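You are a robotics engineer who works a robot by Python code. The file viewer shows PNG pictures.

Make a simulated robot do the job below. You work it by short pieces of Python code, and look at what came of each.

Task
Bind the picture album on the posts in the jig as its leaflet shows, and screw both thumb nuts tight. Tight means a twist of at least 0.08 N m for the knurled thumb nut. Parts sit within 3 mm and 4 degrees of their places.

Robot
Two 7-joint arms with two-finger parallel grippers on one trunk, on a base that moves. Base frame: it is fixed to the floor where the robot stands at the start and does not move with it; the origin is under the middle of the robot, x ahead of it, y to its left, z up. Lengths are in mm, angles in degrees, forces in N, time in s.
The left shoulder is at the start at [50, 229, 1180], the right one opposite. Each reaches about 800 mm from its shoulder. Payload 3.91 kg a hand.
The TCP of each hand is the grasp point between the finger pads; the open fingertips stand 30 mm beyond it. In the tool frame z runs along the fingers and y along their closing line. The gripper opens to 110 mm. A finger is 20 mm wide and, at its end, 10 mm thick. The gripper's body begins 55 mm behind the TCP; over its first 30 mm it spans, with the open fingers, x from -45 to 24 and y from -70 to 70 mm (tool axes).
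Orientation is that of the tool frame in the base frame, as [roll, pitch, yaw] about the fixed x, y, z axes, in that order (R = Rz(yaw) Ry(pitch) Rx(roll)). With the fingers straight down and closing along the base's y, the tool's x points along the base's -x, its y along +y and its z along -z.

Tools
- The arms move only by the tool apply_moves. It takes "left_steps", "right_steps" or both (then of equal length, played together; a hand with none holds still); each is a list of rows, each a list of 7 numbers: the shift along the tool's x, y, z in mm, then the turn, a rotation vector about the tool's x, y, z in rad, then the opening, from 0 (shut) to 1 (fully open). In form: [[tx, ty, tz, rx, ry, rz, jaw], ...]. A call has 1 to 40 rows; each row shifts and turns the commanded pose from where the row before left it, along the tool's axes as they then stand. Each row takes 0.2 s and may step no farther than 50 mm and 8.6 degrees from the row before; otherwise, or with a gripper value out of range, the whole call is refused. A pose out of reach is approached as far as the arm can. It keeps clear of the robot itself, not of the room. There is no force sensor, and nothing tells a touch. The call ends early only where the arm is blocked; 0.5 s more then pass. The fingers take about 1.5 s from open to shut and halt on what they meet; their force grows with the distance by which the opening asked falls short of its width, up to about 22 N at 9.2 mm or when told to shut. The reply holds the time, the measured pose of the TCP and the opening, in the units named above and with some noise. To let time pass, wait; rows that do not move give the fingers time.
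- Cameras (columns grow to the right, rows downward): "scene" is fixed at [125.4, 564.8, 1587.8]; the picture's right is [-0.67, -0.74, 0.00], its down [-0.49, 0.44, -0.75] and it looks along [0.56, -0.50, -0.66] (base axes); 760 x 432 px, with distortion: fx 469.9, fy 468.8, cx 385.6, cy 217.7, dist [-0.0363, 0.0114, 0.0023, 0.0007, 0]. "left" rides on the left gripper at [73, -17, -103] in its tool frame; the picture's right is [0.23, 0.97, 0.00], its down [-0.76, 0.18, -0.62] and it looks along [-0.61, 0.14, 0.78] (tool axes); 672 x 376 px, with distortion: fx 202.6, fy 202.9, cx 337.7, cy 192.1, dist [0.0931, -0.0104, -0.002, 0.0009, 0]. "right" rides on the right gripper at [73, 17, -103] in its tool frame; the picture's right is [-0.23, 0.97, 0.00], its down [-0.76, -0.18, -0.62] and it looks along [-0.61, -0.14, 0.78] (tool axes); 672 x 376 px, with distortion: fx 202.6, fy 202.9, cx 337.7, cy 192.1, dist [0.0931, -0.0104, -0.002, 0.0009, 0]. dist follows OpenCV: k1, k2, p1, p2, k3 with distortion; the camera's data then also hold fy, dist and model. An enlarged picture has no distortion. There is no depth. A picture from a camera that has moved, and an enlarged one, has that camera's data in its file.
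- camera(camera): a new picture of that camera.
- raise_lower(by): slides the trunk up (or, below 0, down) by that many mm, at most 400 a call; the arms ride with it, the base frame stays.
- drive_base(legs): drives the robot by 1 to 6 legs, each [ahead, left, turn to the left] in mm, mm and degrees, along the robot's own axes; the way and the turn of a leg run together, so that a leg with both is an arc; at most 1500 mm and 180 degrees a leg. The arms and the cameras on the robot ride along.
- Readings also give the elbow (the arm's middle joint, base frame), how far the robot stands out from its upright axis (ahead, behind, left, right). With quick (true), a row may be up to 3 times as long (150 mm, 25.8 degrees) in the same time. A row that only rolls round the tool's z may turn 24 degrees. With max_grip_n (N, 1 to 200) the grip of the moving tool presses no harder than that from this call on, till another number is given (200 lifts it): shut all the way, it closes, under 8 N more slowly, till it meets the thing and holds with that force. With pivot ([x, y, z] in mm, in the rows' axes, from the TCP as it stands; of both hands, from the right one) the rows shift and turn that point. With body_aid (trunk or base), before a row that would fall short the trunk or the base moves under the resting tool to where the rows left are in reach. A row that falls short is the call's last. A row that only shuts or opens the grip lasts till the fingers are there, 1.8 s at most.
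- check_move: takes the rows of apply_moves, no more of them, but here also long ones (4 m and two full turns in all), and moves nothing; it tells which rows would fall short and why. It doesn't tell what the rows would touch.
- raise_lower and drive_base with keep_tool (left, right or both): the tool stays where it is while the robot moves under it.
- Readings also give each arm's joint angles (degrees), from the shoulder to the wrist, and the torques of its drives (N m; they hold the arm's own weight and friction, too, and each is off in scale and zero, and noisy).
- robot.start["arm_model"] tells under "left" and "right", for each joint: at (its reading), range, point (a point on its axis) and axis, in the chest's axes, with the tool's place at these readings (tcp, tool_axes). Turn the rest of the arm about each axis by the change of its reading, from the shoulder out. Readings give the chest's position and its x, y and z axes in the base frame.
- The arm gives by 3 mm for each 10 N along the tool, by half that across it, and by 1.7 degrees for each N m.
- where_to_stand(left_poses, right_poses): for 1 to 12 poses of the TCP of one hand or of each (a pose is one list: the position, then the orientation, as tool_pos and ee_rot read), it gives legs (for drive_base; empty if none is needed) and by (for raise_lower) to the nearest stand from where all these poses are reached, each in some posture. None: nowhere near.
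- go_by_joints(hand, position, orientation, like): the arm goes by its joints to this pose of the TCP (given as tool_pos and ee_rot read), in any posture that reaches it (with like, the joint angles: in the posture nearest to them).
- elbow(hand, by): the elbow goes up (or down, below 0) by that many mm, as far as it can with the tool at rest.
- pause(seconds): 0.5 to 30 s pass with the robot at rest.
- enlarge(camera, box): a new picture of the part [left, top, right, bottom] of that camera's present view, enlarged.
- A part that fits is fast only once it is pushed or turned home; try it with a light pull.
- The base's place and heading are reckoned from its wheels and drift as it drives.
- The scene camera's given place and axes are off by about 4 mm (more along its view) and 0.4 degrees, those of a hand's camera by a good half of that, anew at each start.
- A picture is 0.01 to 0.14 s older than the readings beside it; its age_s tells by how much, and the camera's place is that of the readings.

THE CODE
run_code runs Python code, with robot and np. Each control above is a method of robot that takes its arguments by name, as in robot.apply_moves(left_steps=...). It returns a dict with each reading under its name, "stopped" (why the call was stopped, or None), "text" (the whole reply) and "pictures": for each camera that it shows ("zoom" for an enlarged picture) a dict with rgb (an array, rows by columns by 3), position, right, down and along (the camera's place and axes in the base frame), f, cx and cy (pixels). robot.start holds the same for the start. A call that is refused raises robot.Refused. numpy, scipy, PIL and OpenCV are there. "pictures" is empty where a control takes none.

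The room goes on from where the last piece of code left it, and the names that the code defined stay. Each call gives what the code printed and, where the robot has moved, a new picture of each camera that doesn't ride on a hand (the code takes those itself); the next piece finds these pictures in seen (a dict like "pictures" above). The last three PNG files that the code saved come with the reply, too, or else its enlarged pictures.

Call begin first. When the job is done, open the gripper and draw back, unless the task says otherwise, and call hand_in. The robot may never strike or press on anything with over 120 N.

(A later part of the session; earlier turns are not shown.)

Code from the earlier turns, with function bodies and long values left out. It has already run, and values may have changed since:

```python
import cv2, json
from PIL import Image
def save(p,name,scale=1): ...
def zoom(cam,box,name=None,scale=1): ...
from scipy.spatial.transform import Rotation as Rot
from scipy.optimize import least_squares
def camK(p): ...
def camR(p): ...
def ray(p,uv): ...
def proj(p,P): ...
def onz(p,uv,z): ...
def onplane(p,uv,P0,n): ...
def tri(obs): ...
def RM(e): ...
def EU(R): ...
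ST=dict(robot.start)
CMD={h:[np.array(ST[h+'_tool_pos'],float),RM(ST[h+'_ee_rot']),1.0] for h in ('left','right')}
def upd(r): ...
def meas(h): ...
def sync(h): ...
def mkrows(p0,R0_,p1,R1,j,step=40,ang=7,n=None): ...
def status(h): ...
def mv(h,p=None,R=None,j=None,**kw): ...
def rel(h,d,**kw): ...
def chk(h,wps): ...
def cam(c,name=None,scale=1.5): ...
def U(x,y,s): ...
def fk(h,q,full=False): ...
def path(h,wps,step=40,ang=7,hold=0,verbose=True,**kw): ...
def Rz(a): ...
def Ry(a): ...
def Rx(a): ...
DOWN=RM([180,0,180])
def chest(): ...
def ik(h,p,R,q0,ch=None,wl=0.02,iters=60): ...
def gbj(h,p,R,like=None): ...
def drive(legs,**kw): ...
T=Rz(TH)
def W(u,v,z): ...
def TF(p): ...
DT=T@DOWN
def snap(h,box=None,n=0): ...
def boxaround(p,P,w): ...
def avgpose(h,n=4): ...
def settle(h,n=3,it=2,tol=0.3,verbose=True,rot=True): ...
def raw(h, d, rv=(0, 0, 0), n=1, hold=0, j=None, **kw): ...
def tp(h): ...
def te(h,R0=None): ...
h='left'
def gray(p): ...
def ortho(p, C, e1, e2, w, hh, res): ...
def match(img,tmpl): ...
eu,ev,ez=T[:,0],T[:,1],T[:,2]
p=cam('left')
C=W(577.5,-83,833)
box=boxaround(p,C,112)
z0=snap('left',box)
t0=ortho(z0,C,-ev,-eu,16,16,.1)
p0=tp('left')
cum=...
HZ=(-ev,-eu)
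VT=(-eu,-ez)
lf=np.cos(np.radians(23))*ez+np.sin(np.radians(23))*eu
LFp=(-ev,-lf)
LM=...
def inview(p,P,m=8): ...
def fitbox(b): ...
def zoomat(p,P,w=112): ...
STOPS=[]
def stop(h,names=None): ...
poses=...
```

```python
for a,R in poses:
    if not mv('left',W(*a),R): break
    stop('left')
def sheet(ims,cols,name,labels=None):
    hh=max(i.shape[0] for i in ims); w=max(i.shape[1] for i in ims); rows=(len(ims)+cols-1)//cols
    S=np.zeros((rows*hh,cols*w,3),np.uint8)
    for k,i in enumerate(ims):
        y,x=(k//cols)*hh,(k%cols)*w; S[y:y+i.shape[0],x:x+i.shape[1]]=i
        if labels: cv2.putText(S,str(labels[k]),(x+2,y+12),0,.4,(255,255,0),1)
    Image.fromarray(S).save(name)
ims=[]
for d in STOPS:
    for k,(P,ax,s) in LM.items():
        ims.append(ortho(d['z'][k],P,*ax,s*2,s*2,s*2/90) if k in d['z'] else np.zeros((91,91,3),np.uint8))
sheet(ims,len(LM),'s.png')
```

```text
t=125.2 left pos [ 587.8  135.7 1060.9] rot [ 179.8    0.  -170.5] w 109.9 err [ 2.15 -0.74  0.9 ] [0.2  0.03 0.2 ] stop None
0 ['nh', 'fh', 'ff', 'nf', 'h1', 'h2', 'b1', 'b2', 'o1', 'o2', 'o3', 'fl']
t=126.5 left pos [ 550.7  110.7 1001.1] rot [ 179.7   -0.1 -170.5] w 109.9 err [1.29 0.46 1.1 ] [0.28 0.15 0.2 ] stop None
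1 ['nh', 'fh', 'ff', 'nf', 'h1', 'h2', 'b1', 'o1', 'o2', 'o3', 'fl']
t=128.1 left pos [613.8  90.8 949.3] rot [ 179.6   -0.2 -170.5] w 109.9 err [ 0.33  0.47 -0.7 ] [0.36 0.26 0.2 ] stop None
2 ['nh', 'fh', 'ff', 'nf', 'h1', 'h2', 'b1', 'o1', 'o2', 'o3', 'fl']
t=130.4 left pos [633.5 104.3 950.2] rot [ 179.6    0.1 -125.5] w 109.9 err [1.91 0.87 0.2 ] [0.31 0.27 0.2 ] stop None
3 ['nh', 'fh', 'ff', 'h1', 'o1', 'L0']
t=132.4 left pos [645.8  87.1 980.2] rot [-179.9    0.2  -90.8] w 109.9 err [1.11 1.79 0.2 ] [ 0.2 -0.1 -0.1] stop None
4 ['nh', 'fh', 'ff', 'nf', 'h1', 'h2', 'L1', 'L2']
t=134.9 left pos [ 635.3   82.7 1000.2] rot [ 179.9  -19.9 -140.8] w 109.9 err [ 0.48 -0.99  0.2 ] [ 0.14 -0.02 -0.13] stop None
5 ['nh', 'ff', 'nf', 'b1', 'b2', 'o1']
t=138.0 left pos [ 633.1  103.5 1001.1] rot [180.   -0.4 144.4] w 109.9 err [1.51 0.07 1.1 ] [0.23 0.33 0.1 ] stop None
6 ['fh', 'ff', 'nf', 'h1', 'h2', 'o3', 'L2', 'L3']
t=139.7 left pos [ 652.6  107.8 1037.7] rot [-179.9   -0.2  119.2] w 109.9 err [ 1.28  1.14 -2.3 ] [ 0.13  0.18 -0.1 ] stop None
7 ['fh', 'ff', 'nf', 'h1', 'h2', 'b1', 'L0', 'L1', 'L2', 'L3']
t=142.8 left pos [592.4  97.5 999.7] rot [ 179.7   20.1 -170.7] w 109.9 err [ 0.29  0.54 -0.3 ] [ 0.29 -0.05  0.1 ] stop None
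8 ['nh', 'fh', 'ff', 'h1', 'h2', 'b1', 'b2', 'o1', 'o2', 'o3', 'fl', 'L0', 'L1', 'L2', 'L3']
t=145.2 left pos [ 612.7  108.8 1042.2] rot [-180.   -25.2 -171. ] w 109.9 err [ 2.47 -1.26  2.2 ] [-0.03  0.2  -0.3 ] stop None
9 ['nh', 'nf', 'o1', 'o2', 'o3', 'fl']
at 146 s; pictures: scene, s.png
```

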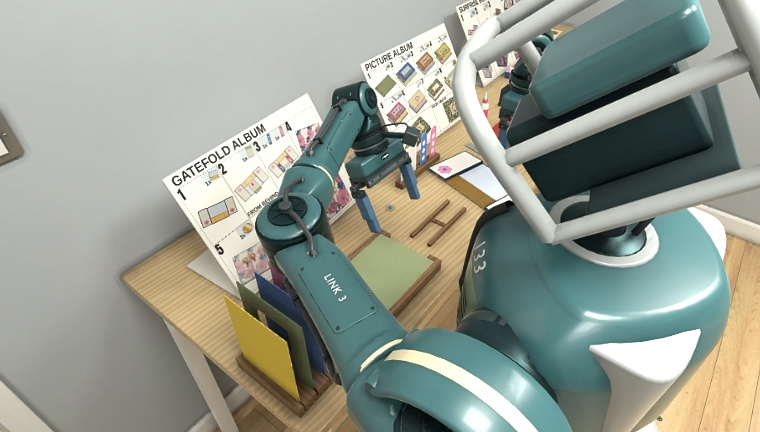

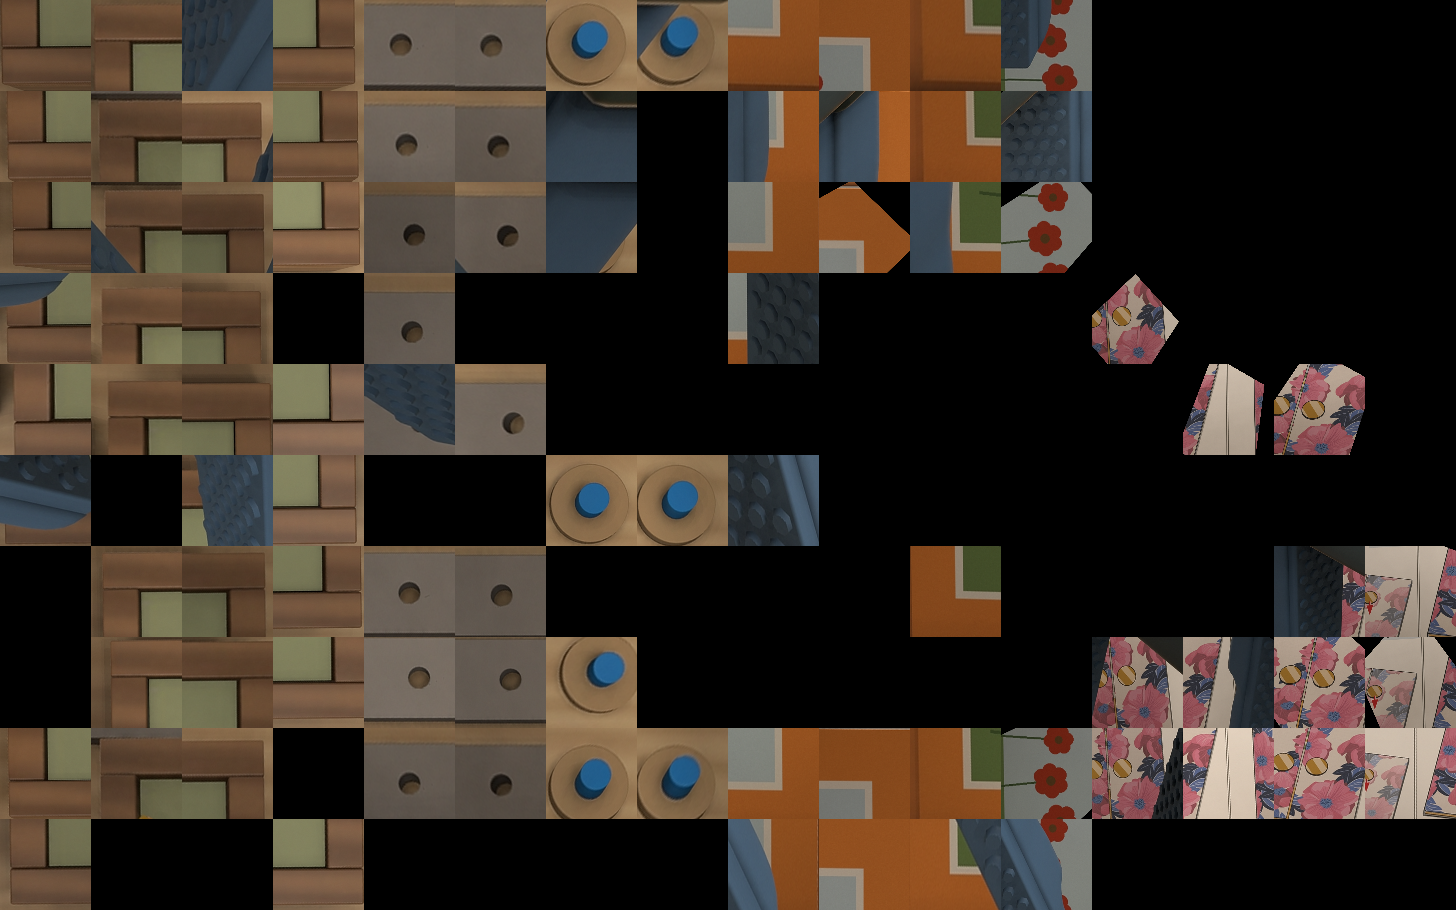

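```python
path('left',[(W(600,60,1090),DT),(W(520,440,1100),DT)])
posesR=[((600,0,1060),DT),((560,0,1000),DT),((630,-10,950),DT),((640,0,950),T@Rz(45)@DOWN),((650,-20,980),T@Rz(80)@DOWN),((640,-20,1000),T@Rz(30)@Ry(-20)@DOWN),((640,0,1000),T@Rz(-45)@DOWN),((660,0,1040),T@Rz(-70)@DOWN),((600,0,1000),T@Ry(-20)@DOWN),((620,10,1040),T@Ry(20)@DOWN),((600,-30,1000),T@Rx(35)@DOWN),((640,-30,960),T@Rx(35)@Rz(60)@DOWN)]
sync('right')
print(ST['right_joint angles'])
print(chk('right',[(W(*a),R) for a,R in posesR]))
```

```text
t=149.0 left pos [ 444.1  519.  1105.4] rot [ 179.9    0.  -170.9] w 109.9 err [2.04 0.75 5.4 ] [ 0.1   0.02 -0.2 ] stop None
[129.9, 99.0, -107.9, 122.5, -83.2, 111.2, -154.2]
right hand would fall short: row 5, 6, 12 (row 5: joint 7 at its end (1 is at the shoulder); short by 21.0 mm and 19.0 degrees; another posture of the arm reaches the last pose; with body_aid the robot looks for a place from which the rows are in reach)
at 149 s; pictures: scene
```

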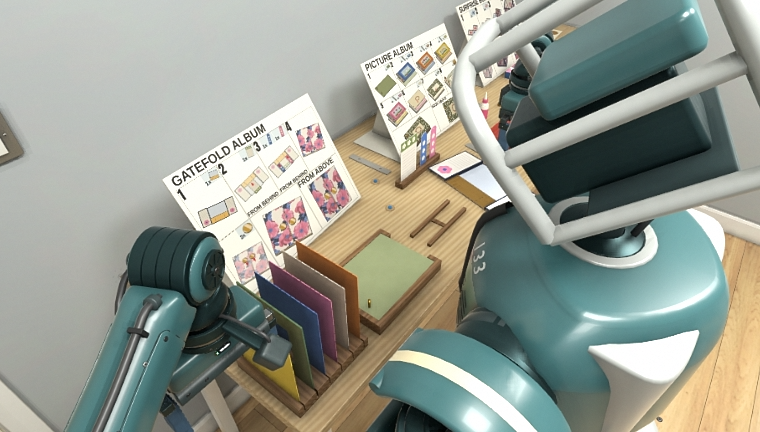

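```python
posesR=[((600,0,1060),DT),((560,0,1000),DT),((630,-10,950),DT),((630,0,960),T@Rz(35)@DOWN),((610,-20,1000),T@Rz(15)@Ry(-20)@DOWN),((620,10,1040),T@Ry(20)@DOWN),((600,-30,1000),T@Rx(35)@DOWN),((640,0,1000),T@Rz(-45)@DOWN),((660,0,1040),T@Rz(-80)@DOWN),((650,0,960),T@Rz(-120)@DOWN),((680,0,1000),T@Rz(-170)@DOWN),((640,-30,980),T@Rx(30)@Rz(-60)@DOWN)]
t=chk('right',[(W(*a),R) for a,R in posesR]); print(t)
if t.startswith('every'):
  for a,R in posesR:
    if not mv('right',W(*a),R): break
    stop('right'); print(ST['right_joint angles'])
```

```text
every row is in reach
t=151.2 right pos [ 590.4  101.5 1062.3] rot [ 179.7    0.1 -171.1] w 110.0 err [-1.71  4.54  2.3 ] [ 0.31 -0.05 -0.4 ] stop None
10 ['nh', 'fh', 'ff', 'nf', 'h1', 'h2', 'b1', 'b2', 'o1', 'o2', 'o3', 'fl']
[117.7, 43.8, -108.5, 120.8, -72.3, 80.9, -107.0]
t=152.6 right pos [550.5  91.9 999.9] rot [ 179.6    0.2 -171.1] w 110.0 err [-2.14  1.4  -0.1 ] [ 0.43 -0.13 -0.4 ] stop None
11 ['nh', 'fh', 'ff', 'nf', 'h1', 'h2', 'o1', 'o2', 'o3', 'fl']
[113.1, 46.1, -112.4, 131.0, -81.4, 75.4, -98.7]
t=154.2 right pos [621.2  92.8 949.9] rot [ 179.7    0.1 -171. ] w 110.0 err [-2.14  0.86 -0.1 ] [ 0.31 -0.05 -0.3 ] stop None
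12 ['fh', 'ff', 'nf', 'h1', 'h2', 'b1', 'o1', 'o3', 'fl']
[105.2, 42.8, -115.9, 115.8, -86.5, 71.0, -109.5]
t=156.2 right pos [623.2 102.8 962.3] rot [ 179.8    0.3 -135.8] w 110.0 err [1.48 0.99 2.3 ] [ 0.35 -0.08 -0.1 ] stop None
13 ['nh', 'fh', 'ff', 'nf', 'h1', 'b1', 'b2', 'o1', 'o2']
[106.0, 41.3, -114.2, 115.2, -84.6, 72.5, -143.9]
t=158.0 right pos [606.5  78.4 998.9] rot [ 179.6   20.1 -156. ] w 110.0 err [ 1.29 -0.44 -1.1 ] [ 0.38  0.06 -0.16] stop None
14 ['fh', 'ff', 'h1', 'h2', 'b1', 'b2', 'o1', 'o2', 'o3', 'fl', 'L0', 'L1', 'L2', 'L3']
[112.5, 54.8, -115.0, 134.6, -104.1, 67.6, -112.3]
t=161.0 right pos [ 609.3  111.6 1041.4] rot [ 179.7  -19.8 -170.9] w 110.0 err [-0.93  1.54  1.4 ] [ 0.31 -0.15 -0.3 ] stop None
15 ['nh', 'fh', 'ff', 'nf', 'o1', 'o2', 'o3', 'fl']
[110.2, 36.1, -108.8, 101.6, -57.7, 89.9, -119.5]
t=163.2 right pos [ 598.5   69.3 1003. ] rot [ 145.1    0.2 -171. ] w 110.0 err [1.54 1.94 3.  ] [-0.07 -0.21 -0.3 ] stop None
16 ['nh', 'fh', 'ff', 'nf', 'h1', 'h2', 'o1', 'o2', 'o3', 'fl']
[98.7, 70.6, -104.3, 122.7, -66.4, 56.7, -136.4]
t=165.9 right pos [ 630.6  103.8 1001.2] rot [-179.9    0.2  143.9] w 110.0 err [-0.99  0.37  1.2 ] [-0.2 -0.1 -0.4] stop None
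17 ['fh', 'ff', 'nf', 'h1', 'h2', 'L2', 'L3']
[111.8, 40.6, -113.5, 113.4, -78.3, 75.5, -66.6]
t=167.7 right pos [ 650.3  105.6 1040.9] rot [179.8   0.2 109. ] w 110.0 err [-1.02 -1.06  0.9 ] [-0.12 -0.25 -0.3 ] stop None
18 ['ff', 'nf', 'h1', 'b1', 'L0', 'L1', 'L2']
[116.1, 38.9, -112.8, 107.8, -72.4, 78.9, -36.3]
t=170.2 right pos [642.9 105.2 962.2] rot [180.   -0.2  69.1] w 110.0 err [1.44 0.16 2.2 ] [ 0.19 -0.07 -0.2 ] stop None
19 ['nh', 'ff', 'nf', 'b1', 'b2']
[110.6, 37.5, -120.7, 110.3, -80.1, 68.0, 6.9]
t=172.8 right pos [ 671.8  110.  1004.2] rot [-179.9   -0.2   18.8] w 110.0 err [0.74 0.11 4.2 ] [ 0.16 -0.16 -0.5 ] stop None
20 ['nh', 'fh', 'ff', 'nf', 'h1', 'h2', 'o1', 'o2', 'o3', 'fl']
[116.8, 34.6, -122.1, 103.6, -71.5, 70.0, 50.0]
t=177.1 right pos [636.5  73.1 982.8] rot [163.5 -25.8 133. ] w 110.0 err [ 0.06 -0.72  2.8 ] [ 0.35 -0.17 -0.16] stop None
21 ['nh', 'fh', 'nf', 'h1', 'h2', 'L2', 'L3']
[101.3, 62.5, -110.6, 114.1, -67.3, 55.8, -77.8]
at 178 s; pictures: scene, 438_zoom.png, 439_zoom.png, 440_zoom.png
```

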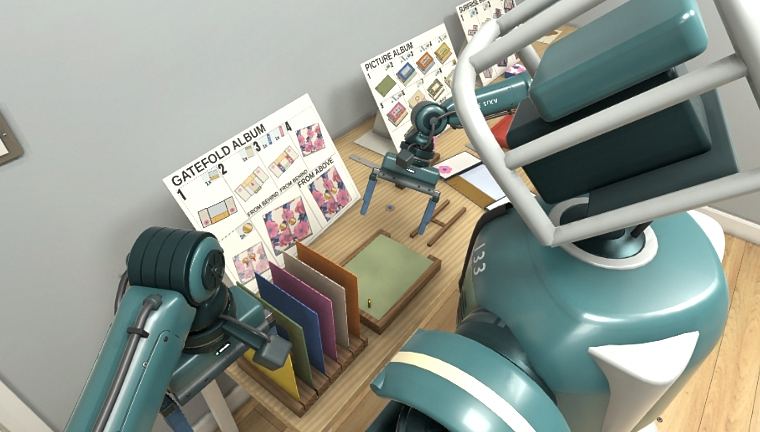

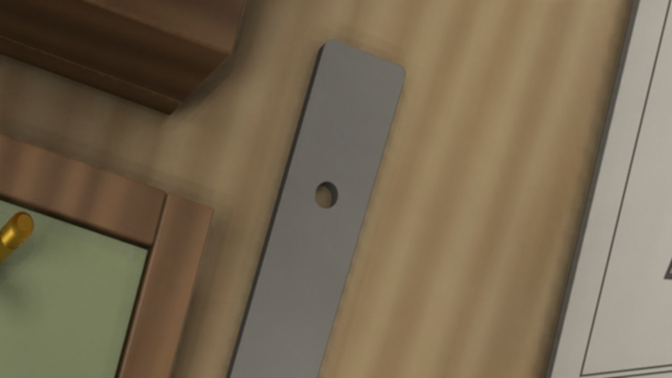

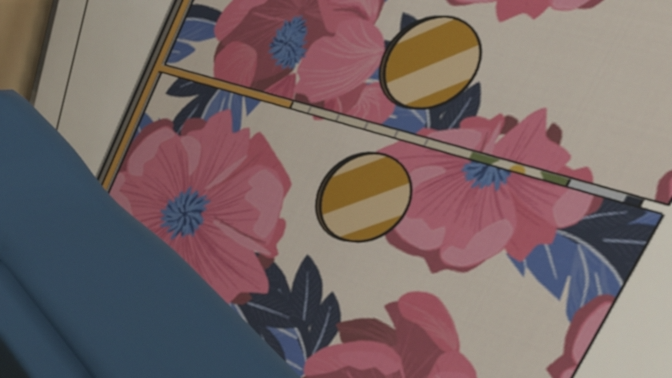

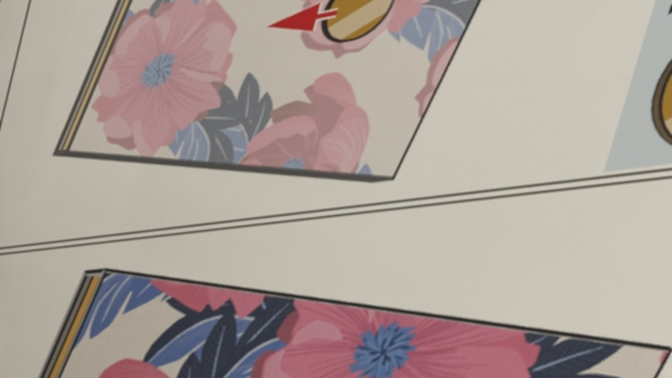

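```python
def tiny(): Image.fromarray(np.zeros((8,8,3),np.uint8)).save('t.png')
def disc(n,r):
    y,x=np.mgrid[:n,:n]-(n-1)/2; return np.clip(r-np.hypot(x,y)+.5,0,1).astype(np.float32)
def quad(n,sx,sy):
    y,x=np.mgrid[:n,:n]-(n-1)/2; return (np.clip(sx*x+.5,0,1)*np.clip(sy*y+.5,0,1)).astype(np.float32)
def nrm(im):
    f=cv2.GaussianBlur(im.astype(np.float32),(0,0),1); return f/(f.sum(2,keepdims=True)+10),f.sum(2)
RES=.15
TM={}
def detect(k,z,search=7,P=None):
    P0,ax,s=LM[k]; P=P0 if P is None else P
    res=RES if k[0]!='L' else .3
    if k in('nh','fh','ff','nf'):
        im=ortho(z,P,*ax,10+2*search,10+2*search,res); c,I=nrm(im); g=c[...,1]-c[...,0]
        f=np.clip((g+.05)/.04,0,1)*I*(c[...,2]<c[...,1]-.02)
        t=quad(int(10/res)|1,1 if k[1]=='h' else -1,-1 if k[0]=='n' else 1)
    elif k in('h1','h2'):
        im=ortho(z,P,*ax,10+2*search,10+2*search,res); c,I=nrm(im); f=np.clip(c[...,0]-c[...,2],0,.12)*4-I/np.median(I)*.8; f=np.clip((f-np.median(f))/.25,0,1)
        t=disc(int(10/res)|1,3/res)
    elif k in('b1','b2'):
        im=ortho(z,P,*ax,14+2*search,14+2*search,res); c,I=nrm(im); f=(c[...,2]>.45)*I; f=np.clip((f/np.percentile(f,99.5)-.7)/.2,0,1) if f.max()>0 and np.percentile(f,99.5)>0 else f
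        t=disc(int(14/res)|1,4.6/res)
    else:
        t=TM[k]; sz=t.shape[0]*res; im=ortho(z,P,*ax,sz+2*search,sz+2*search,res); f=im
    dx,dy,m=match(f,t)
    Q=P+ax[0]*dx*res+ax[1]*dy*res
    return proj(z,Q)[0],m,Q
for k,i in dict(o1=8,o2=8,o3=8,fl=8,L0=14,L1=14,L2=8,L3=8).items():
    P,ax,s=LM[k]; TM[k]=ortho(STOPS[i]['z'][k],P,*ax,s,s,RES if k[0]!='L' else .3)
OBS=[];ims=[]
for i,d in enumerate(STOPS):
    for k,(P,ax,s) in LM.items():
        im=np.zeros((61,61,3),np.uint8)
        if k in d['z']:
            uv,m,Q=detect(k,d['z'][k]); im=ortho(d['z'][k],Q,*ax,s*1.4,s*1.4,s*1.4/60.5)
            if m>.85: OBS.append((i,k,uv)); cv2.drawMarker(im,(30,30),(255,255,0),0,7)
            else: cv2.putText(im,'%.2f'%m,(2,12),0,.4,(255,0,0))
        ims.append(im)
sheet(ims,len(LM),'s.png'); print(len(OBS))
```

```text
159
at 178 s; pictures: s.png
```

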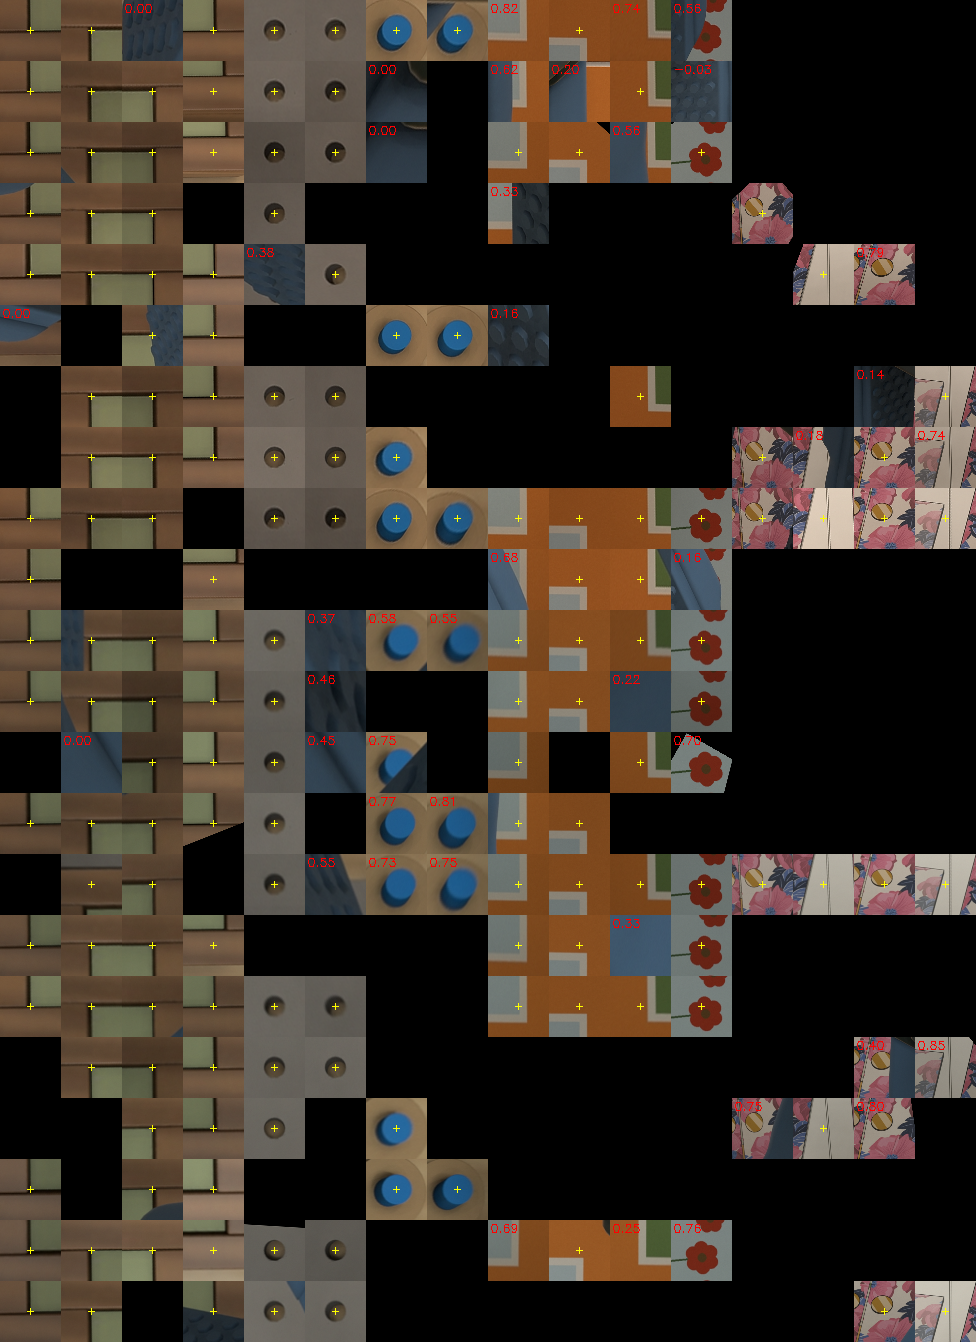

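```python
def ortho3(M):
    u,s,vt=np.linalg.svd(np.array(M,float)); return u@vt
MOUNT={}
for h in ('left','right'):
    ds=[d for d in STOPS if d['hand']==h]
    ts=np.array([d['pose'][1].T@(d['full']['position']-d['pose'][0]) for d in ds]); Rs=Rot.from_matrix([d['pose'][1].T@camR(d['full']).T for d in ds])
    print(h,ts.mean(0),ts.std(0),(Rs*Rs.mean().inv()).as_rotvec(degrees=True).std(0)); print(Rs.mean().as_matrix().T)
    MOUNT[h]=(np.array([73,-17 if h=='left' else 17,-103.]),Rs.mean().as_matrix())
names=list(LM); NS=len(STOPS)
def toolpose_from(pic,pose):
    t,Rm=MOUNT[pic['hand']]; R2=camR(pic).T@Rm.T; R=Rot.from_matrix([R2,pose[1]]).mean().as_matrix()
    return (np.array(pic['position'])-R@t+pose[0])/2,R
TP0=[toolpose_from(d['full'],d['pose']) for d in STOPS]
def unpack(x):
    return {'left':x[:6],'right':x[6:12]},x[12:12+3*len(names)].reshape(-1,3),x[12+3*len(names):].reshape(-1,6)
def campose(h,p,R,he):
    t,Rm=MOUNT[h]; return p+R@(t+he[:3]),R@Rm@Rot.from_rotvec(np.radians(he[3:])).as_matrix()
def resid(x,obs):
    he,X,dp=unpack(x); cams=[]
    for i,d in enumerate(STOPS[:NS]):
        p,R=TP0[i]; cams.append(campose(d['hand'],p+dp[i,:3],Rot.from_rotvec(np.radians(dp[i,3:])).as_matrix()@R,he[d['hand']]))
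    r=[]
    for i,k,uv in obs:
        z=STOPS[i]['z'][k]; c,Rc=cams[i]; Pc=Rc.T@(X[names.index(k)]-c)
        v=np.array([(uv[0]-z['cx'])/z['f'],(uv[1]-z['cy'])/z['f'],1]); v/=np.linalg.norm(v)
        e=Pc-v*np.linalg.norm(Pc); r+=list(e/.15)
    return np.r_[r,(dp[:,:3]/.6).ravel(),(dp[:,3:]/.12).ravel(),x[:3]/3,x[3:6]/.5,x[6:9]/3,x[9:12]/.5]
x0=np.r_[np.zeros(12),np.concatenate([LM[k][0] for k in names]),np.zeros(6*NS)]
s=least_squares(resid,x0,args=(OBS,),loss='soft_l1',max_nfev=30)
e=np.linalg.norm(s.fun[:3*len(OBS)].reshape(-1,3),axis=1)*.15
print([(o[0],o[1],round(x,1)) for o,x in zip(OBS,e) if x>.5])
OB2=[o for o,x in zip(OBS,e) if x<.5]
s=least_squares(resid,s.x,args=(OB2,),max_nfev=20)
e=np.linalg.norm(s.fun[:3*len(OB2)].reshape(-1,3),axis=1)*.15; print('rms',np.sqrt((e**2).mean()))
HE,X,dp=unpack(s.x); print(HE); print(dp.std(0))
cov=np.linalg.inv(s.jac.T@s.jac); print(np.sqrt(np.diag(cov))[:18])
for k,P in zip(names,X): print(k,TF(P))
```

```text
left [  73.68  -17.01 -102.55] [0.94 0.81 0.97] [0.08 0.05 0.1 ]
[[ 0.23  0.97 -0.  ]
 [-0.76  0.18 -0.62]
 [-0.61  0.14  0.78]]
right [  73.29   16.77 -102.25] [0.66 1.12 0.87] [0.05 0.09 0.09]
[[-0.23  0.97  0.  ]
 [-0.76 -0.18 -0.62]
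 [-0.61 -0.14  0.78]]
[(1, 'nf', np.float64(4.7)), (2, 'nf', np.float64(5.5)), (4, 'L1', np.float64(2.4)), (5, 'ff', np.float64(5.8)), (6, 'L3', np.float64(1.7)), (7, 'b1', np.float64(0.6)), (7, 'L0', np.float64(0.6)), (7, 'L2', np.float64(2.6)), (8, 'b2', np.float64(0.5)), (8, 'L1', np.float64(1.9)), (8, 'L2', np.float64(0.8)), (8, 'L3', np.float64(1.0)), (9, 'nh', np.float64(2.2)), (9, 'nf', np.float64(3.7)), (14, 'fh', np.float64(6.6)), (14, 'h1', np.float64(0.5)), (14, 'L1', np.float64(1.5)), (15, 'ff', np.float64(0.6)), (15, 'nf', np.float64(5.3)), (18, 'b1', np.float64(1.0)), (18, 'L1', np.float64(0.7)), (19, 'ff', np.float64(0.6)), (20, 'ff', np.float64(0.6)), (20, 'nf', np.float64(6.0)), (21, 'nf', np.float64(0.8)), (21, 'h2', np.float64(0.7)), (21, 'L3', np.float64(1.5))]
rms 0.07809301794983659
{'left': array([ 2.56, -1.66, -1.81,  0.12, -0.08, -0.11]), 'right': array([-0.68,  2.47,  1.65,  0.12, -0.02,  0.1 ])}
[0.32 0.29 0.32 0.04 0.03 0.04]
Traceback (most recent call last):
  File "code26", line 37, in <module>
    cov=np.linalg.inv(s.jac.T@s.jac); print(np.sqrt(np.diag(cov))[:18])
numpy.linalg.LinAlgError: Singular matrix
at 178 s; pictures: none, as the robot has not moved
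```

```python
cov=np.linalg.pinv(s.jac.T@s.jac); print(np.sqrt(np.diag(cov))[:18])
for k,P in zip(names,X): print(k,TF(P),sum(o[1]==k for o in OB2))
Xd=dict(zip(names,X))
for a,b in [('nh','fh'),('nf','ff'),('nh','nf'),('fh','ff'),('h1','h2')]: print(a,b,np.linalg.norm(Xd[a]-Xd[b]),TF(Xd[b]-Xd[a]))
def setcam(pic,p,R):
    c,Rc=campose(pic['hand'],p,R,HE[pic['hand']]); q=dict(pic); q['position']=c; q['right'],q['down'],q['along']=Rc.T; return q
for i,d in enumerate(STOPS):
    d['tool']=(TP0[i][0]+dp[i,:3],Rot.from_rotvec(np.radians(dp[i,3:])).as_matrix()@TP0[i][1])
print(np.array([TF(d['tool'][0]-W(*a)) for d,(a,R) in zip(STOPS,poses+posesR)]))
print(np.array([TF(d['tool'][0]-d['pose'][0]) for d in STOPS]).std(0))
# fingertips in tool frame
ims=[]
for h in ('left','right'):
    p=setcam(snap(h),np.zeros(3),np.eye(3))
    for sy in (-1,1):
        z=setcam(zoomat(p,np.array([0,sy*55,15.]),112),np.zeros(3),np.eye(3)); im=z['rgb'].copy()
        for P in [(x,sy*y,30) for x in(-10,10) for y in (55,65)]+[(x,sy*55,0) for x in(-10,10)]:
            cv2.circle(im,tuple(np.round(proj(z,P)[0]).astype(int)),2,(255,0,0),-1)
        ims.append(im)
sheet(ims,2,'s.png')
```

```text
code27:2: RuntimeWarning: invalid value encountered in sqrt
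  cov=np.linalg.pinv(s.jac.T@s.jac); print(np.sqrt(np.diag(cov))[:18])
[0.47 0.42 0.76 0.07 0.09 0.11 0.45 0.38 0.74 0.06 0.09 0.11 0.41 0.45 0.78 0.4  0.5  0.79]
nh [572.51 111.31 828.67] 14
fh [721.74 112.94 828.68] 16
ff [723.87 -86.11 828.65] 15
nf [574.71 -87.61 828.47] 13
h1 [770.47  70.1  803.72] 16
h2 [770.27 149.69 803.92] 10
b1 [ 783.56 -198.54  805.  ] 4
b2 [ 885.17 -263.74  804.73] 3
o1 [609.6 162.5 867. ] 9
o2 [609.15 160.62 974.42] 11
o3 [689.6  163.42 866.59] 8
fl [640.91 161.69 933.03] 7
L0 [ 890.91 -117.8   855.44] 3
L1 [ 794.26 -382.05  919.96] 0
L2 [880.69  37.01 862.57] 2
L3 [ 506.57  -27.77 1070.19] 1
nh fh 149.2402822820091 [149.23   1.64   0.01]
nf ff 149.16806212079132 [149.16   1.5    0.18]
nh nf 198.92949764429858 [   2.2  -198.92   -0.2 ]
fh ff 199.06315611902858 [   2.13 -199.05   -0.03]
h1 h2 79.59457261229845 [-0.2  79.59  0.2 ]
[[ 1.99 -1.19 -0.42]
 [ 1.16  0.34  0.95]
 [ 0.28  1.01 -0.58]
 [ 1.2   0.03 -0.31]
 [ 1.48  0.23  0.13]
 [-0.5  -0.41  0.04]
 [ 1.36  0.22 -0.42]
 [ 0.96  1.13 -1.45]
 [ 1.07  0.   -0.31]
 [ 1.28 -1.5   0.4 ]
 [-0.65  3.48  1.69]
 [-1.71  0.67  0.09]
 [-1.55  0.23  0.66]
 [ 0.13  0.54  1.55]
 [ 0.77  0.44 -0.21]
 [-0.56  1.97  0.66]
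 [ 0.9   0.95  2.55]
 [-0.39  0.88  0.46]
 [-0.97  0.09  0.97]
 [ 2.22 -0.26  1.1 ]
 [ 0.96  0.01  3.09]
 [-0.06  0.04  1.79]]
[0.42 0.63 0.68]
at 178 s; pictures: s.png
```

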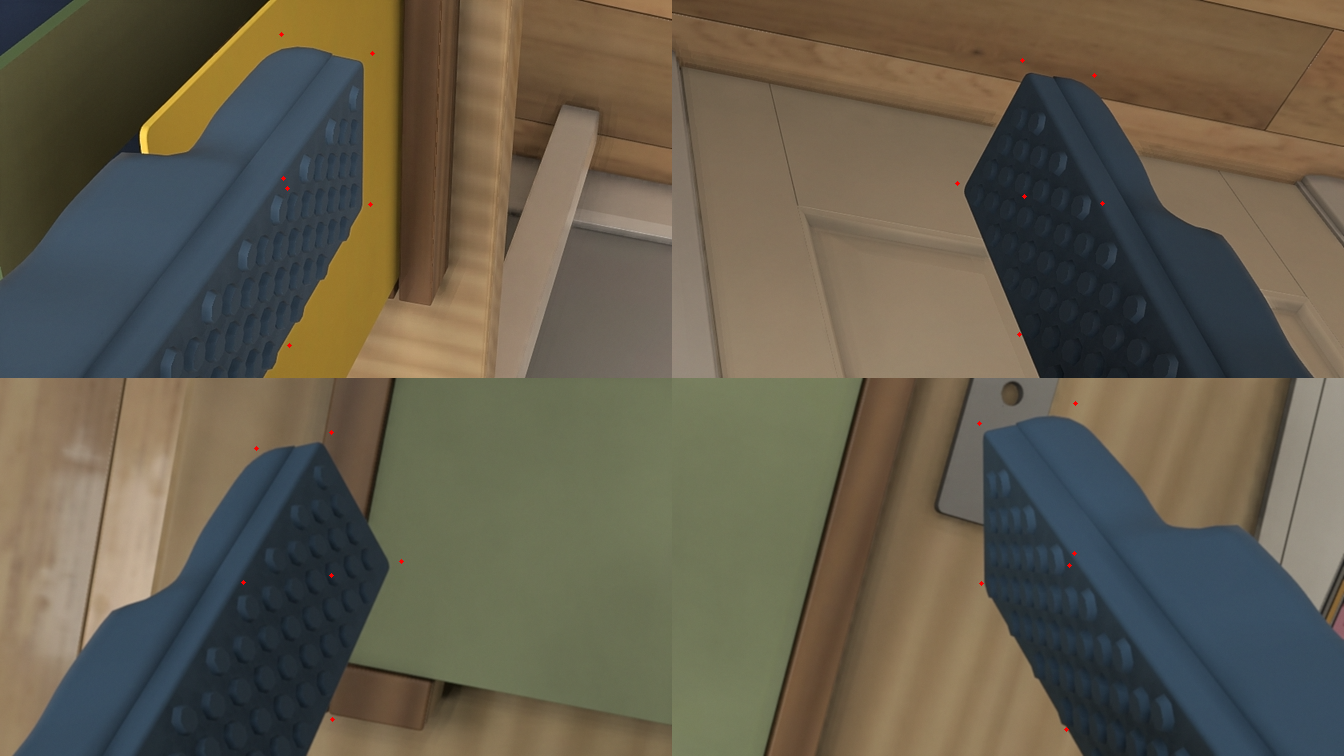

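```python
OB3=[o for o in OB2 if o[1] not in('L1','L3','L2')]
def resid2(x,obs):
    X=dict(zip(names,unpack(x)[1])); n=np.linalg.norm
    return np.r_[resid(x,obs),(n(X['nh']-X['fh'])-149.9)/.15,(n(X['nf']-X['ff'])-149.9)/.15,(n(X['nh']-X['nf'])-199.9)/.15,(n(X['fh']-X['ff'])-199.9)/.15,(n(X['h1']-X['h2'])-80)/.1,(x[12:12+3*len(names)]-x0[12:12+3*len(names)])/100]
s=least_squares(resid2,s.x,args=(OB3,),max_nfev=20)
HE,X,dp=unpack(s.x); print(HE); Xd=dict(zip(names,X))
for k,P in zip(names,X): print(k,TF(P))
for i,d in enumerate(STOPS):
    d['tool']=(TP0[i][0]+dp[i,:3],Rot.from_rotvec(np.radians(dp[i,3:])).as_matrix()@TP0[i][1])
# jig frame
ju=(Xd['fh']-Xd['nh']+Xd['ff']-Xd['nf']); jv=(Xd['nh']-Xd['nf']+Xd['fh']-Xd['ff'])
print(np.degrees(np.arctan2(ju[1],ju[0])),np.degrees(np.arctan2(-jv[0],jv[1])))
ims=[];lab=[]
for i,d in enumerate(STOPS):
    for k,P in (('nh',W(607,100,852)),('fh',W(687,101,852))):
        if k in d['z']:
            z=setcam(d['z'][k],*d['tool']); uv=proj(z,P)[0]
            if 30<uv[0]<640 and 30<uv[1]<350: ims.append(ortho(z,P,*HZ,20,20,.1)); lab.append((i,k))
sheet(ims,7,'s.png',lab)
```

```text
{'left': array([ 2.99, -1.7 , -2.38,  0.12, -0.08, -0.1 ]), 'right': array([-0.25,  2.63,  1.1 ,  0.12, -0.03,  0.11])}
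nh [572.23 111.87 828.  ]
fh [722.11 113.47 828.04]
ff [724.27 -86.47 827.94]
nf [574.41 -87.97 827.75]
h1 [771.06  70.43 802.95]
h2 [770.9  150.41 803.11]
b1 [ 784.23 -199.43  804.14]
b2 [ 886.32 -264.96  803.84]
o1 [609.48 163.25 866.55]
o2 [609.03 161.34 974.44]
o3 [689.82 164.15 866.14]
fl [640.92 162.42 932.87]
L0 [ 892.28 -118.4   854.73]
L1 [889.49 -20.   858.63]
L2 [889.49  40.   858.63]
L3 [889.49 140.   858.63]
9.892316781408445 9.921018682889805
at 178 s; pictures: s.png
```

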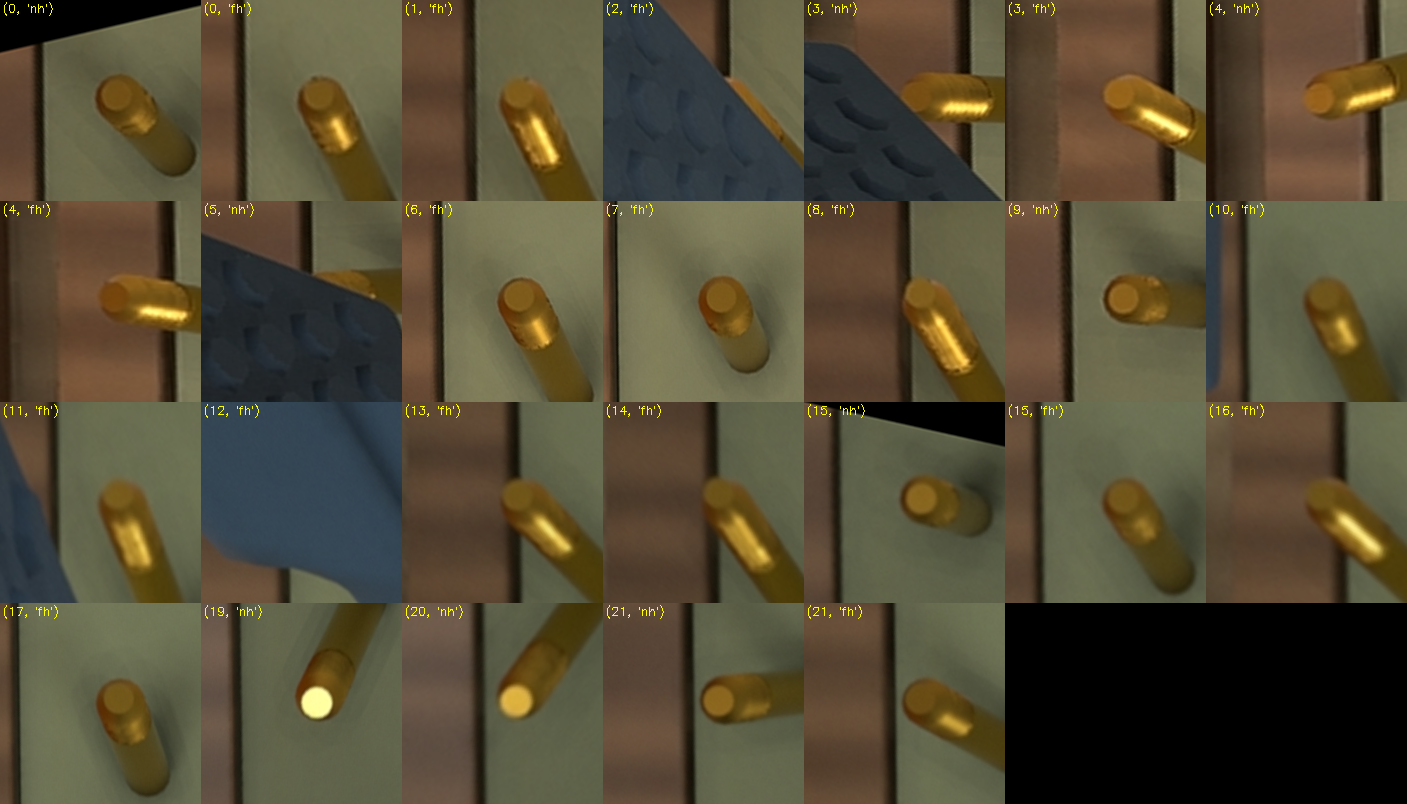

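```python
def obs_from_ortho(i,k,P,xy):
    z=setcam(STOPS[i]['z'][k],*STOPS[i]['tool']); Q=P+HZ[0]*(xy[0]-100)*.1+HZ[1]*(xy[1]-100)*.1; return z,proj(z,Q)[0]
P1,e1=tri([obs_from_ortho(i,'nh',W(607,100,852),xy) for i,xy in {0:(117,96),9:(117,97),15:(117,96),19:(115,100),20:(114,98),21:(114,98),4:(112,100)}.items()])
P2,e2=tri([obs_from_ortho(i,'fh',W(687,101,852),xy) for i,xy in {0:(119,96),1:(117,97),3:(115,94),6:(117,97),7:(118,96),8:(114,94),17:(118,94),21:(117,93),4:(113,97)}.items()])
TH=9.9; T=Rz(TH); DT=T@DOWN; eu,ev,ez=T[:,0],T[:,1],T[:,2]; HZ=(-ev,-eu)
print(TF(P1),e1,TF(P2),e2)
for k in ('nh','fh','ff','nf','h1','h2','o1','o2','o3'): print(k,TF(Xd[k]))
def look(h,box=None,pose=None):
    p=snap(h,box)
    if pose is None: pose=toolpose_from(p,meas(h))
    q=setcam(p,*pose); q['tool']=pose; return q
def lookat(p,P,w=112):
    return look(p['hand'],fitbox(boxaround(p,P,w)),p['tool'])
mv('left',W(450,560,1100),DT)
path('right',[(W(600,0,1090),DT),(W(600,250,1090),DT)])
print(ST['right_joint angles'],TF(ST['right_elbow']))
Ra=look('right'); save(Ra,'r.png',2)
```

```text
[608.28  91.92 852.5 ] [0.11, 0.15, 0.12, 0.11, 0.22, 0.1, 0.18] [688.33  92.01 852.32] [0.2, 0.22, 0.12, 0.16, 0.05, 0.2, 0.16, 0.29, 0.19]
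nh [573.37 105.87 828.  ]
fh [723.26 105.9  828.04]
ff [723.32 -94.05 827.94]
nf [573.46 -93.98 827.75]
h1 [771.76  62.35 802.95]
h2 [772.43 142.33 803.11]
o1 [611.16 156.86 866.55]
o2 [610.69 154.95 974.44]
o3 [691.5  156.92 866.14]
t=178.8 left pos [ 349.6  630.7 1103.1] rot [-179.9   -0.2 -170.3] w 109.9 err [2.58 1.67 3.1 ] [-0.13  0.18 -0.2 ] stop None
t=182.6 right pos [ 547.7  350.4 1089.6] rot [ 180.     0.  -170.7] w 110.0 err [-0.38  0.97 -0.4 ] [-0.   0.  -0.6] stop None
[115.3, -2.7, -98.5, 86.6, -64.0, 82.6, -94.2] [ 554.99  -44.07 1313.2 ]
at 183 s; pictures: scene, r.png
```

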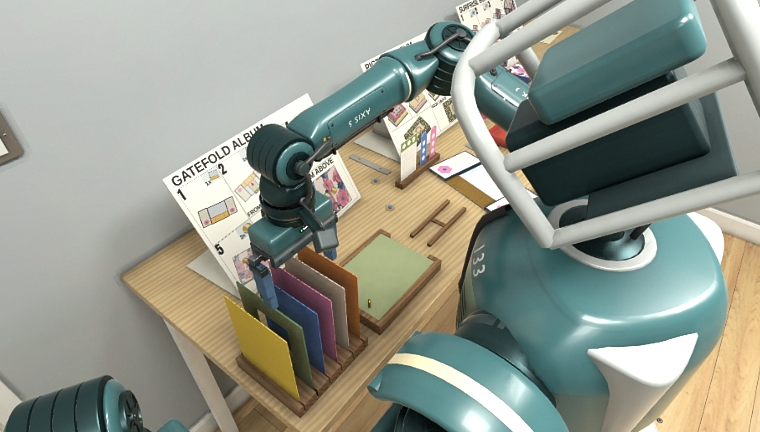

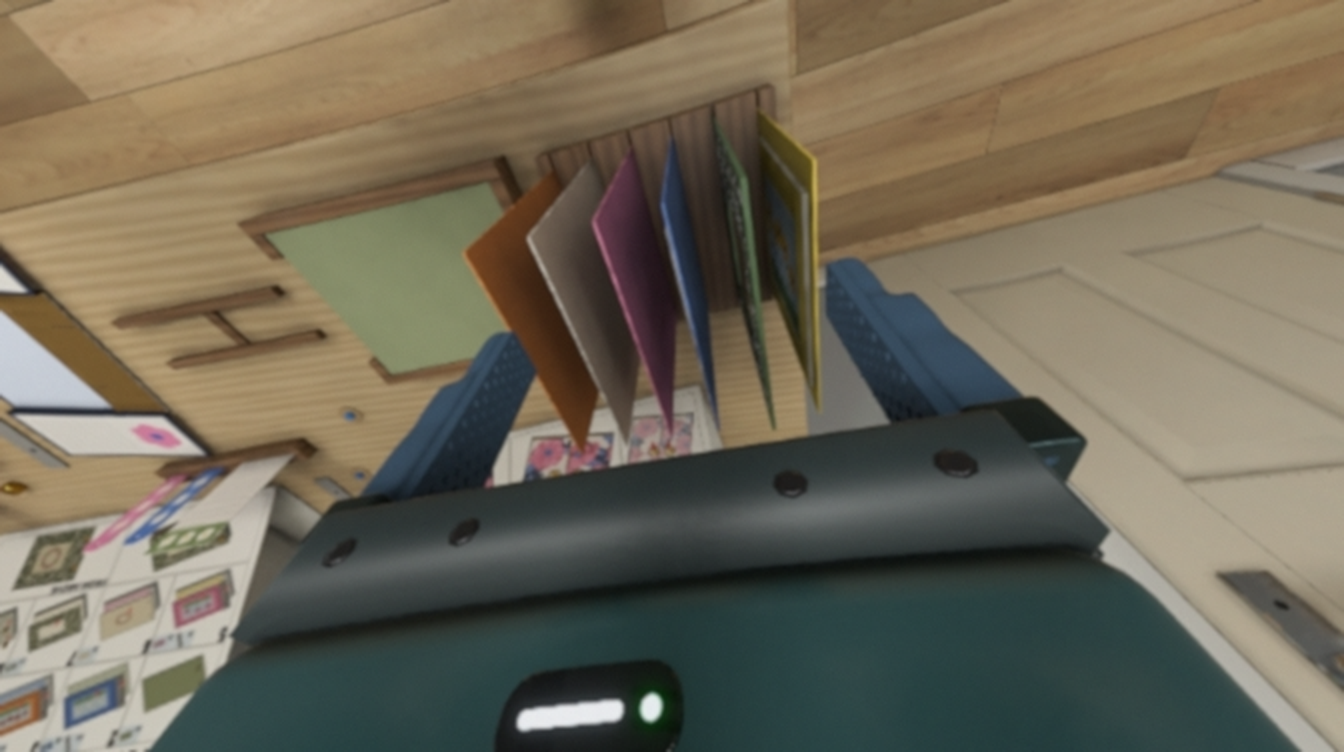

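```python
def grid(p,c,w,hh,res,step=10,ax=None,marks=(),lines=True):
    # ortho picture about table point c; columns run along -v, rows along -u; ticks labelled in table coordinates
    im=ortho(p,W(*c),*HZ,w,hh,res).copy(); H_,W_=im.shape[:2]
    for v in np.arange(np.ceil((c[1]-w/2)/step)*step,c[1]+w/2,step):
        x=int(round(W_//2-(v-c[1])/res)); cv2.line(im,(x,0),(x,8),(255,255,0),1); cv2.putText(im,'%g'%v,(x-12,20),0,.35,(255,255,0))
        if lines:
            for u in np.arange(np.ceil((c[0]-hh/2)/step)*step,c[0]+hh/2,step):
                y=int(round(H_//2-(u-c[0])/res)); cv2.circle(im,(x,y),1,(0,255,255),-1)
    for u in np.arange(np.ceil((c[0]-hh/2)/step)*step,c[0]+hh/2,step):
        y=int(round(H_//2-(u-c[0])/res)); cv2.line(im,(0,y),(8,y),(255,255,0),1); cv2.putText(im,'%g'%u,(10,y+4),0,.35,(255,255,0))
    for m in marks: cv2.drawMarker(im,(int(round(W_//2-(m[1]-c[1])/res)),int(round(H_//2-(m[0]-c[0])/res))),(255,0,0),0,9)
    return im
Ra1=look('right',[200,70,480,228],Ra['tool'])
mv('right',W(660,230,1100),T@Rz(-90)@DOWN)
Rb=look('right'); Rb1=lookat(Rb,W(647,235,1003),330)
sheet([grid(Ra1,(647,235,1003),200,180,.3,20),grid(Rb1,(647,235,1003),200,180,.3,20)],2,'s.png')
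print(TF(Ra['position']),TF(Rb['position']))
```

```text
t=185.7 right pos [ 613.4  341.  1103. ] rot [-179.9   -0.1   99.5] w 110.0 err [2.77 0.95 3.  ] [ 0.08  0.12 -0.4 ] stop None
[ 527.35  271.25 1191.75] [ 683.3   301.96 1205.06]
at 186 s; pictures: scene, s.png
```

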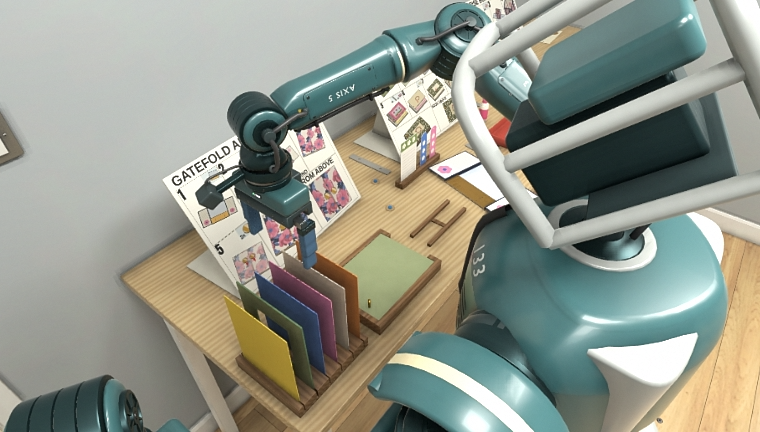

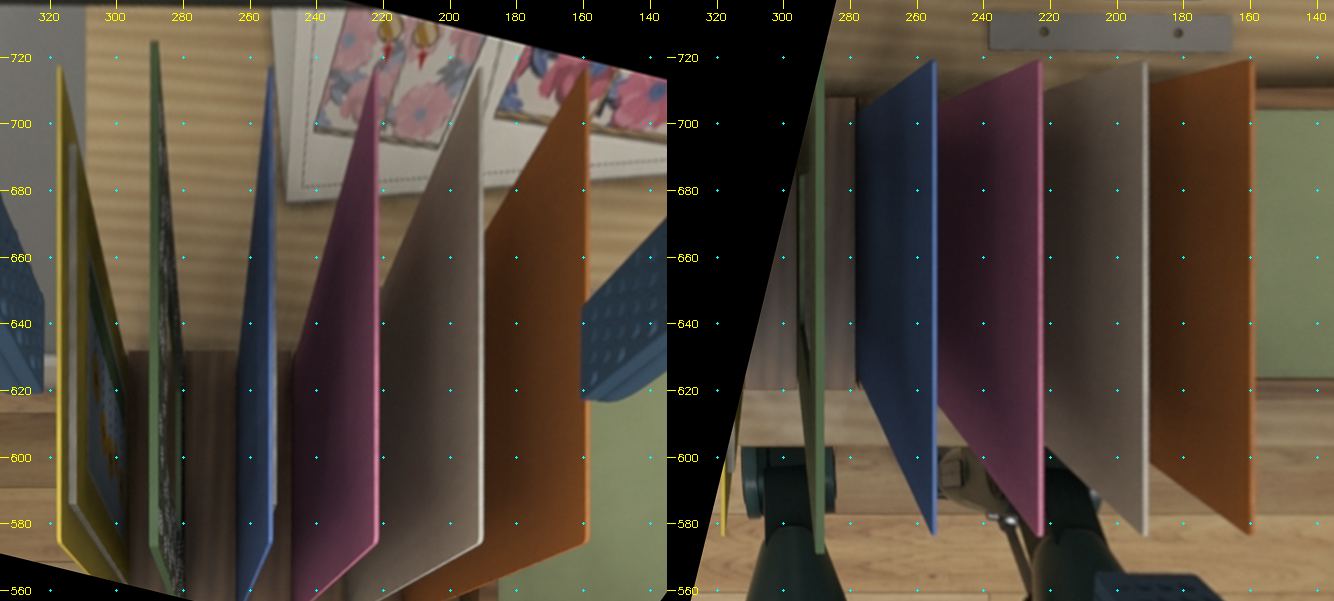

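```python
raw('right',(0,-.7,-1.3),(-.2,.1,.35))
def Rpl(th,yaw=0): return T@Rz(yaw)@Rx(90-th)@Rz(180)@DOWN
def Ryaw(a): return T@Rz(a)@DOWN
for v in (253,317):
  print(chk('right',[(W(647,v,1060),DT),(W(647,v,994),DT),(W(647,v,1215),DT),(W(630,0,1215),Ryaw(-80)),(W(630,-50,1150),Ryaw(-179)),(W(640,-90,1080),Rpl(50)),(W(648,-90,950),Rpl(10)),(W(648,-90,870),Rpl(10)),(W(648,-140,870),Rpl(10))]))
```

```text
every row is in reach
right hand would fall short: row 3 (row 3: the arm would meet the robot's body; short by 21.0 mm and 0.0 degrees; another posture of the arm reaches the last pose; with body_aid the robot looks for a place from which the rows are in reach)
at 186 s; pictures: scene
```

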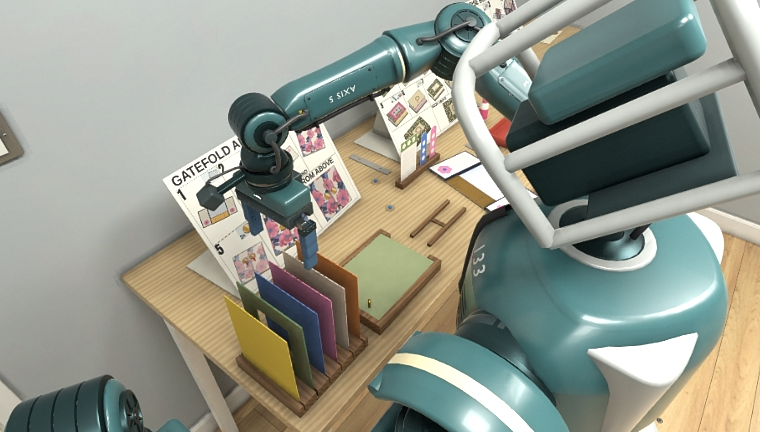

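```python
path('right',[(W(630,0,1150),Ryaw(-100)),(W(630,-50,1120),Ryaw(-179)),(W(640,-90,1060),Rpl(50),0.03),(W(648,-90,930),Rpl(10))])
print(ST['right_joint angles'],TF(ST['right_elbow']))
print(chk('left',[(W(520,300,1100),DT),(W(500,100,1080),DT),(W(470,-40,1000),T@Rz(-50)@Ry(-35)@DOWN)]))
```

```text
t=192.8 right pos [653.   23.  932.2] rot [-100.1    0.    10.2] w 3.9 err [-0.82  0.25  2.2 ] [-0.1  -0.02  0.3 ] stop None
[77.2, 64.9, -114.3, 85.6, 1.5, 66.1, -35.2] [ 419.52 -353.8  1143.4 ]
left hand would fall short: row 3 (row 3: the arm would meet the robot's body; short by 97.0 mm and 36.0 degrees; the last pose is in reach with the trunk moved by 100.0 mm; with body_aid the robot looks for a place from which the rows are in reach)
at 193 s; pictures: scene
```

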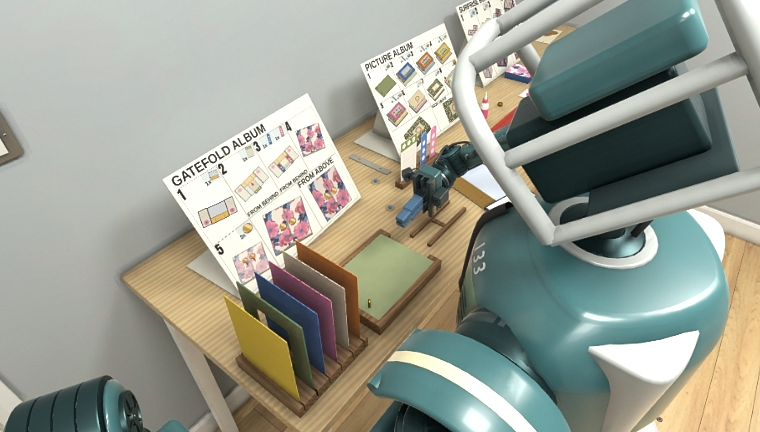

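```python
raw('left',(-1,0,-1),(-.1,0,0))
OBSP=(W(694,105,1055),T@Ry(15)@DOWN)
path('left',[(W(560,300,1100),DT),OBSP])
print(ST['left_joint angles'],TF(ST['left_elbow']))
Lo=look('left'); save(Lo,'l.png',2); print(TF(Lo['position']))
def drawtool(z,h,pts,im=None):
    p,R=meas(h); im=z['rgb'].copy() if im is None else im
    for a,b in pts:
        uv=proj(z,[p+R@np.array(a),p+R@np.array(b)]); cv2.line(im,tuple(np.round(uv[0]).astype(int)),tuple(np.round(uv[1]).astype(int)),(255,0,0),1)
    return im
def boxl(x0,x1,y0,y1,z0,z1):
    c=[(x,y,z) for x in(x0,x1) for y in(y0,y1) for z in(z0,z1)]
    return [(a,b) for a in c for b in c if sum(i!=j for i,j in zip(a,b))==1 and a<b]
zs=zoom('scene',[380,140,490,240]); zl=lookat(Lo,W(648,-150,930),250)
bx=boxl(-45,24,-70,70,-85,-55)+boxl(-10,10,-12,12,0,30)
sheet([drawtool(zs,'right',bx),drawtool(zl,'right',bx)],2,'s.png')
```

```text
t=196.7 left pos [ 665.3  224.3 1053.2] rot [ 179.7  -15.2 -169.9] w 109.9 err [-0.31  1.54 -1.8 ] [0.25 0.25 0.12] stop None
[93.4, 0.9, -84.3, 63.2, 104.2, -103.4, 65.4] [ 589.69  364.14 1200.8 ]
[ 647.57   87.59 1173.6 ]
at 197 s; pictures: scene, l.png, s.png
```

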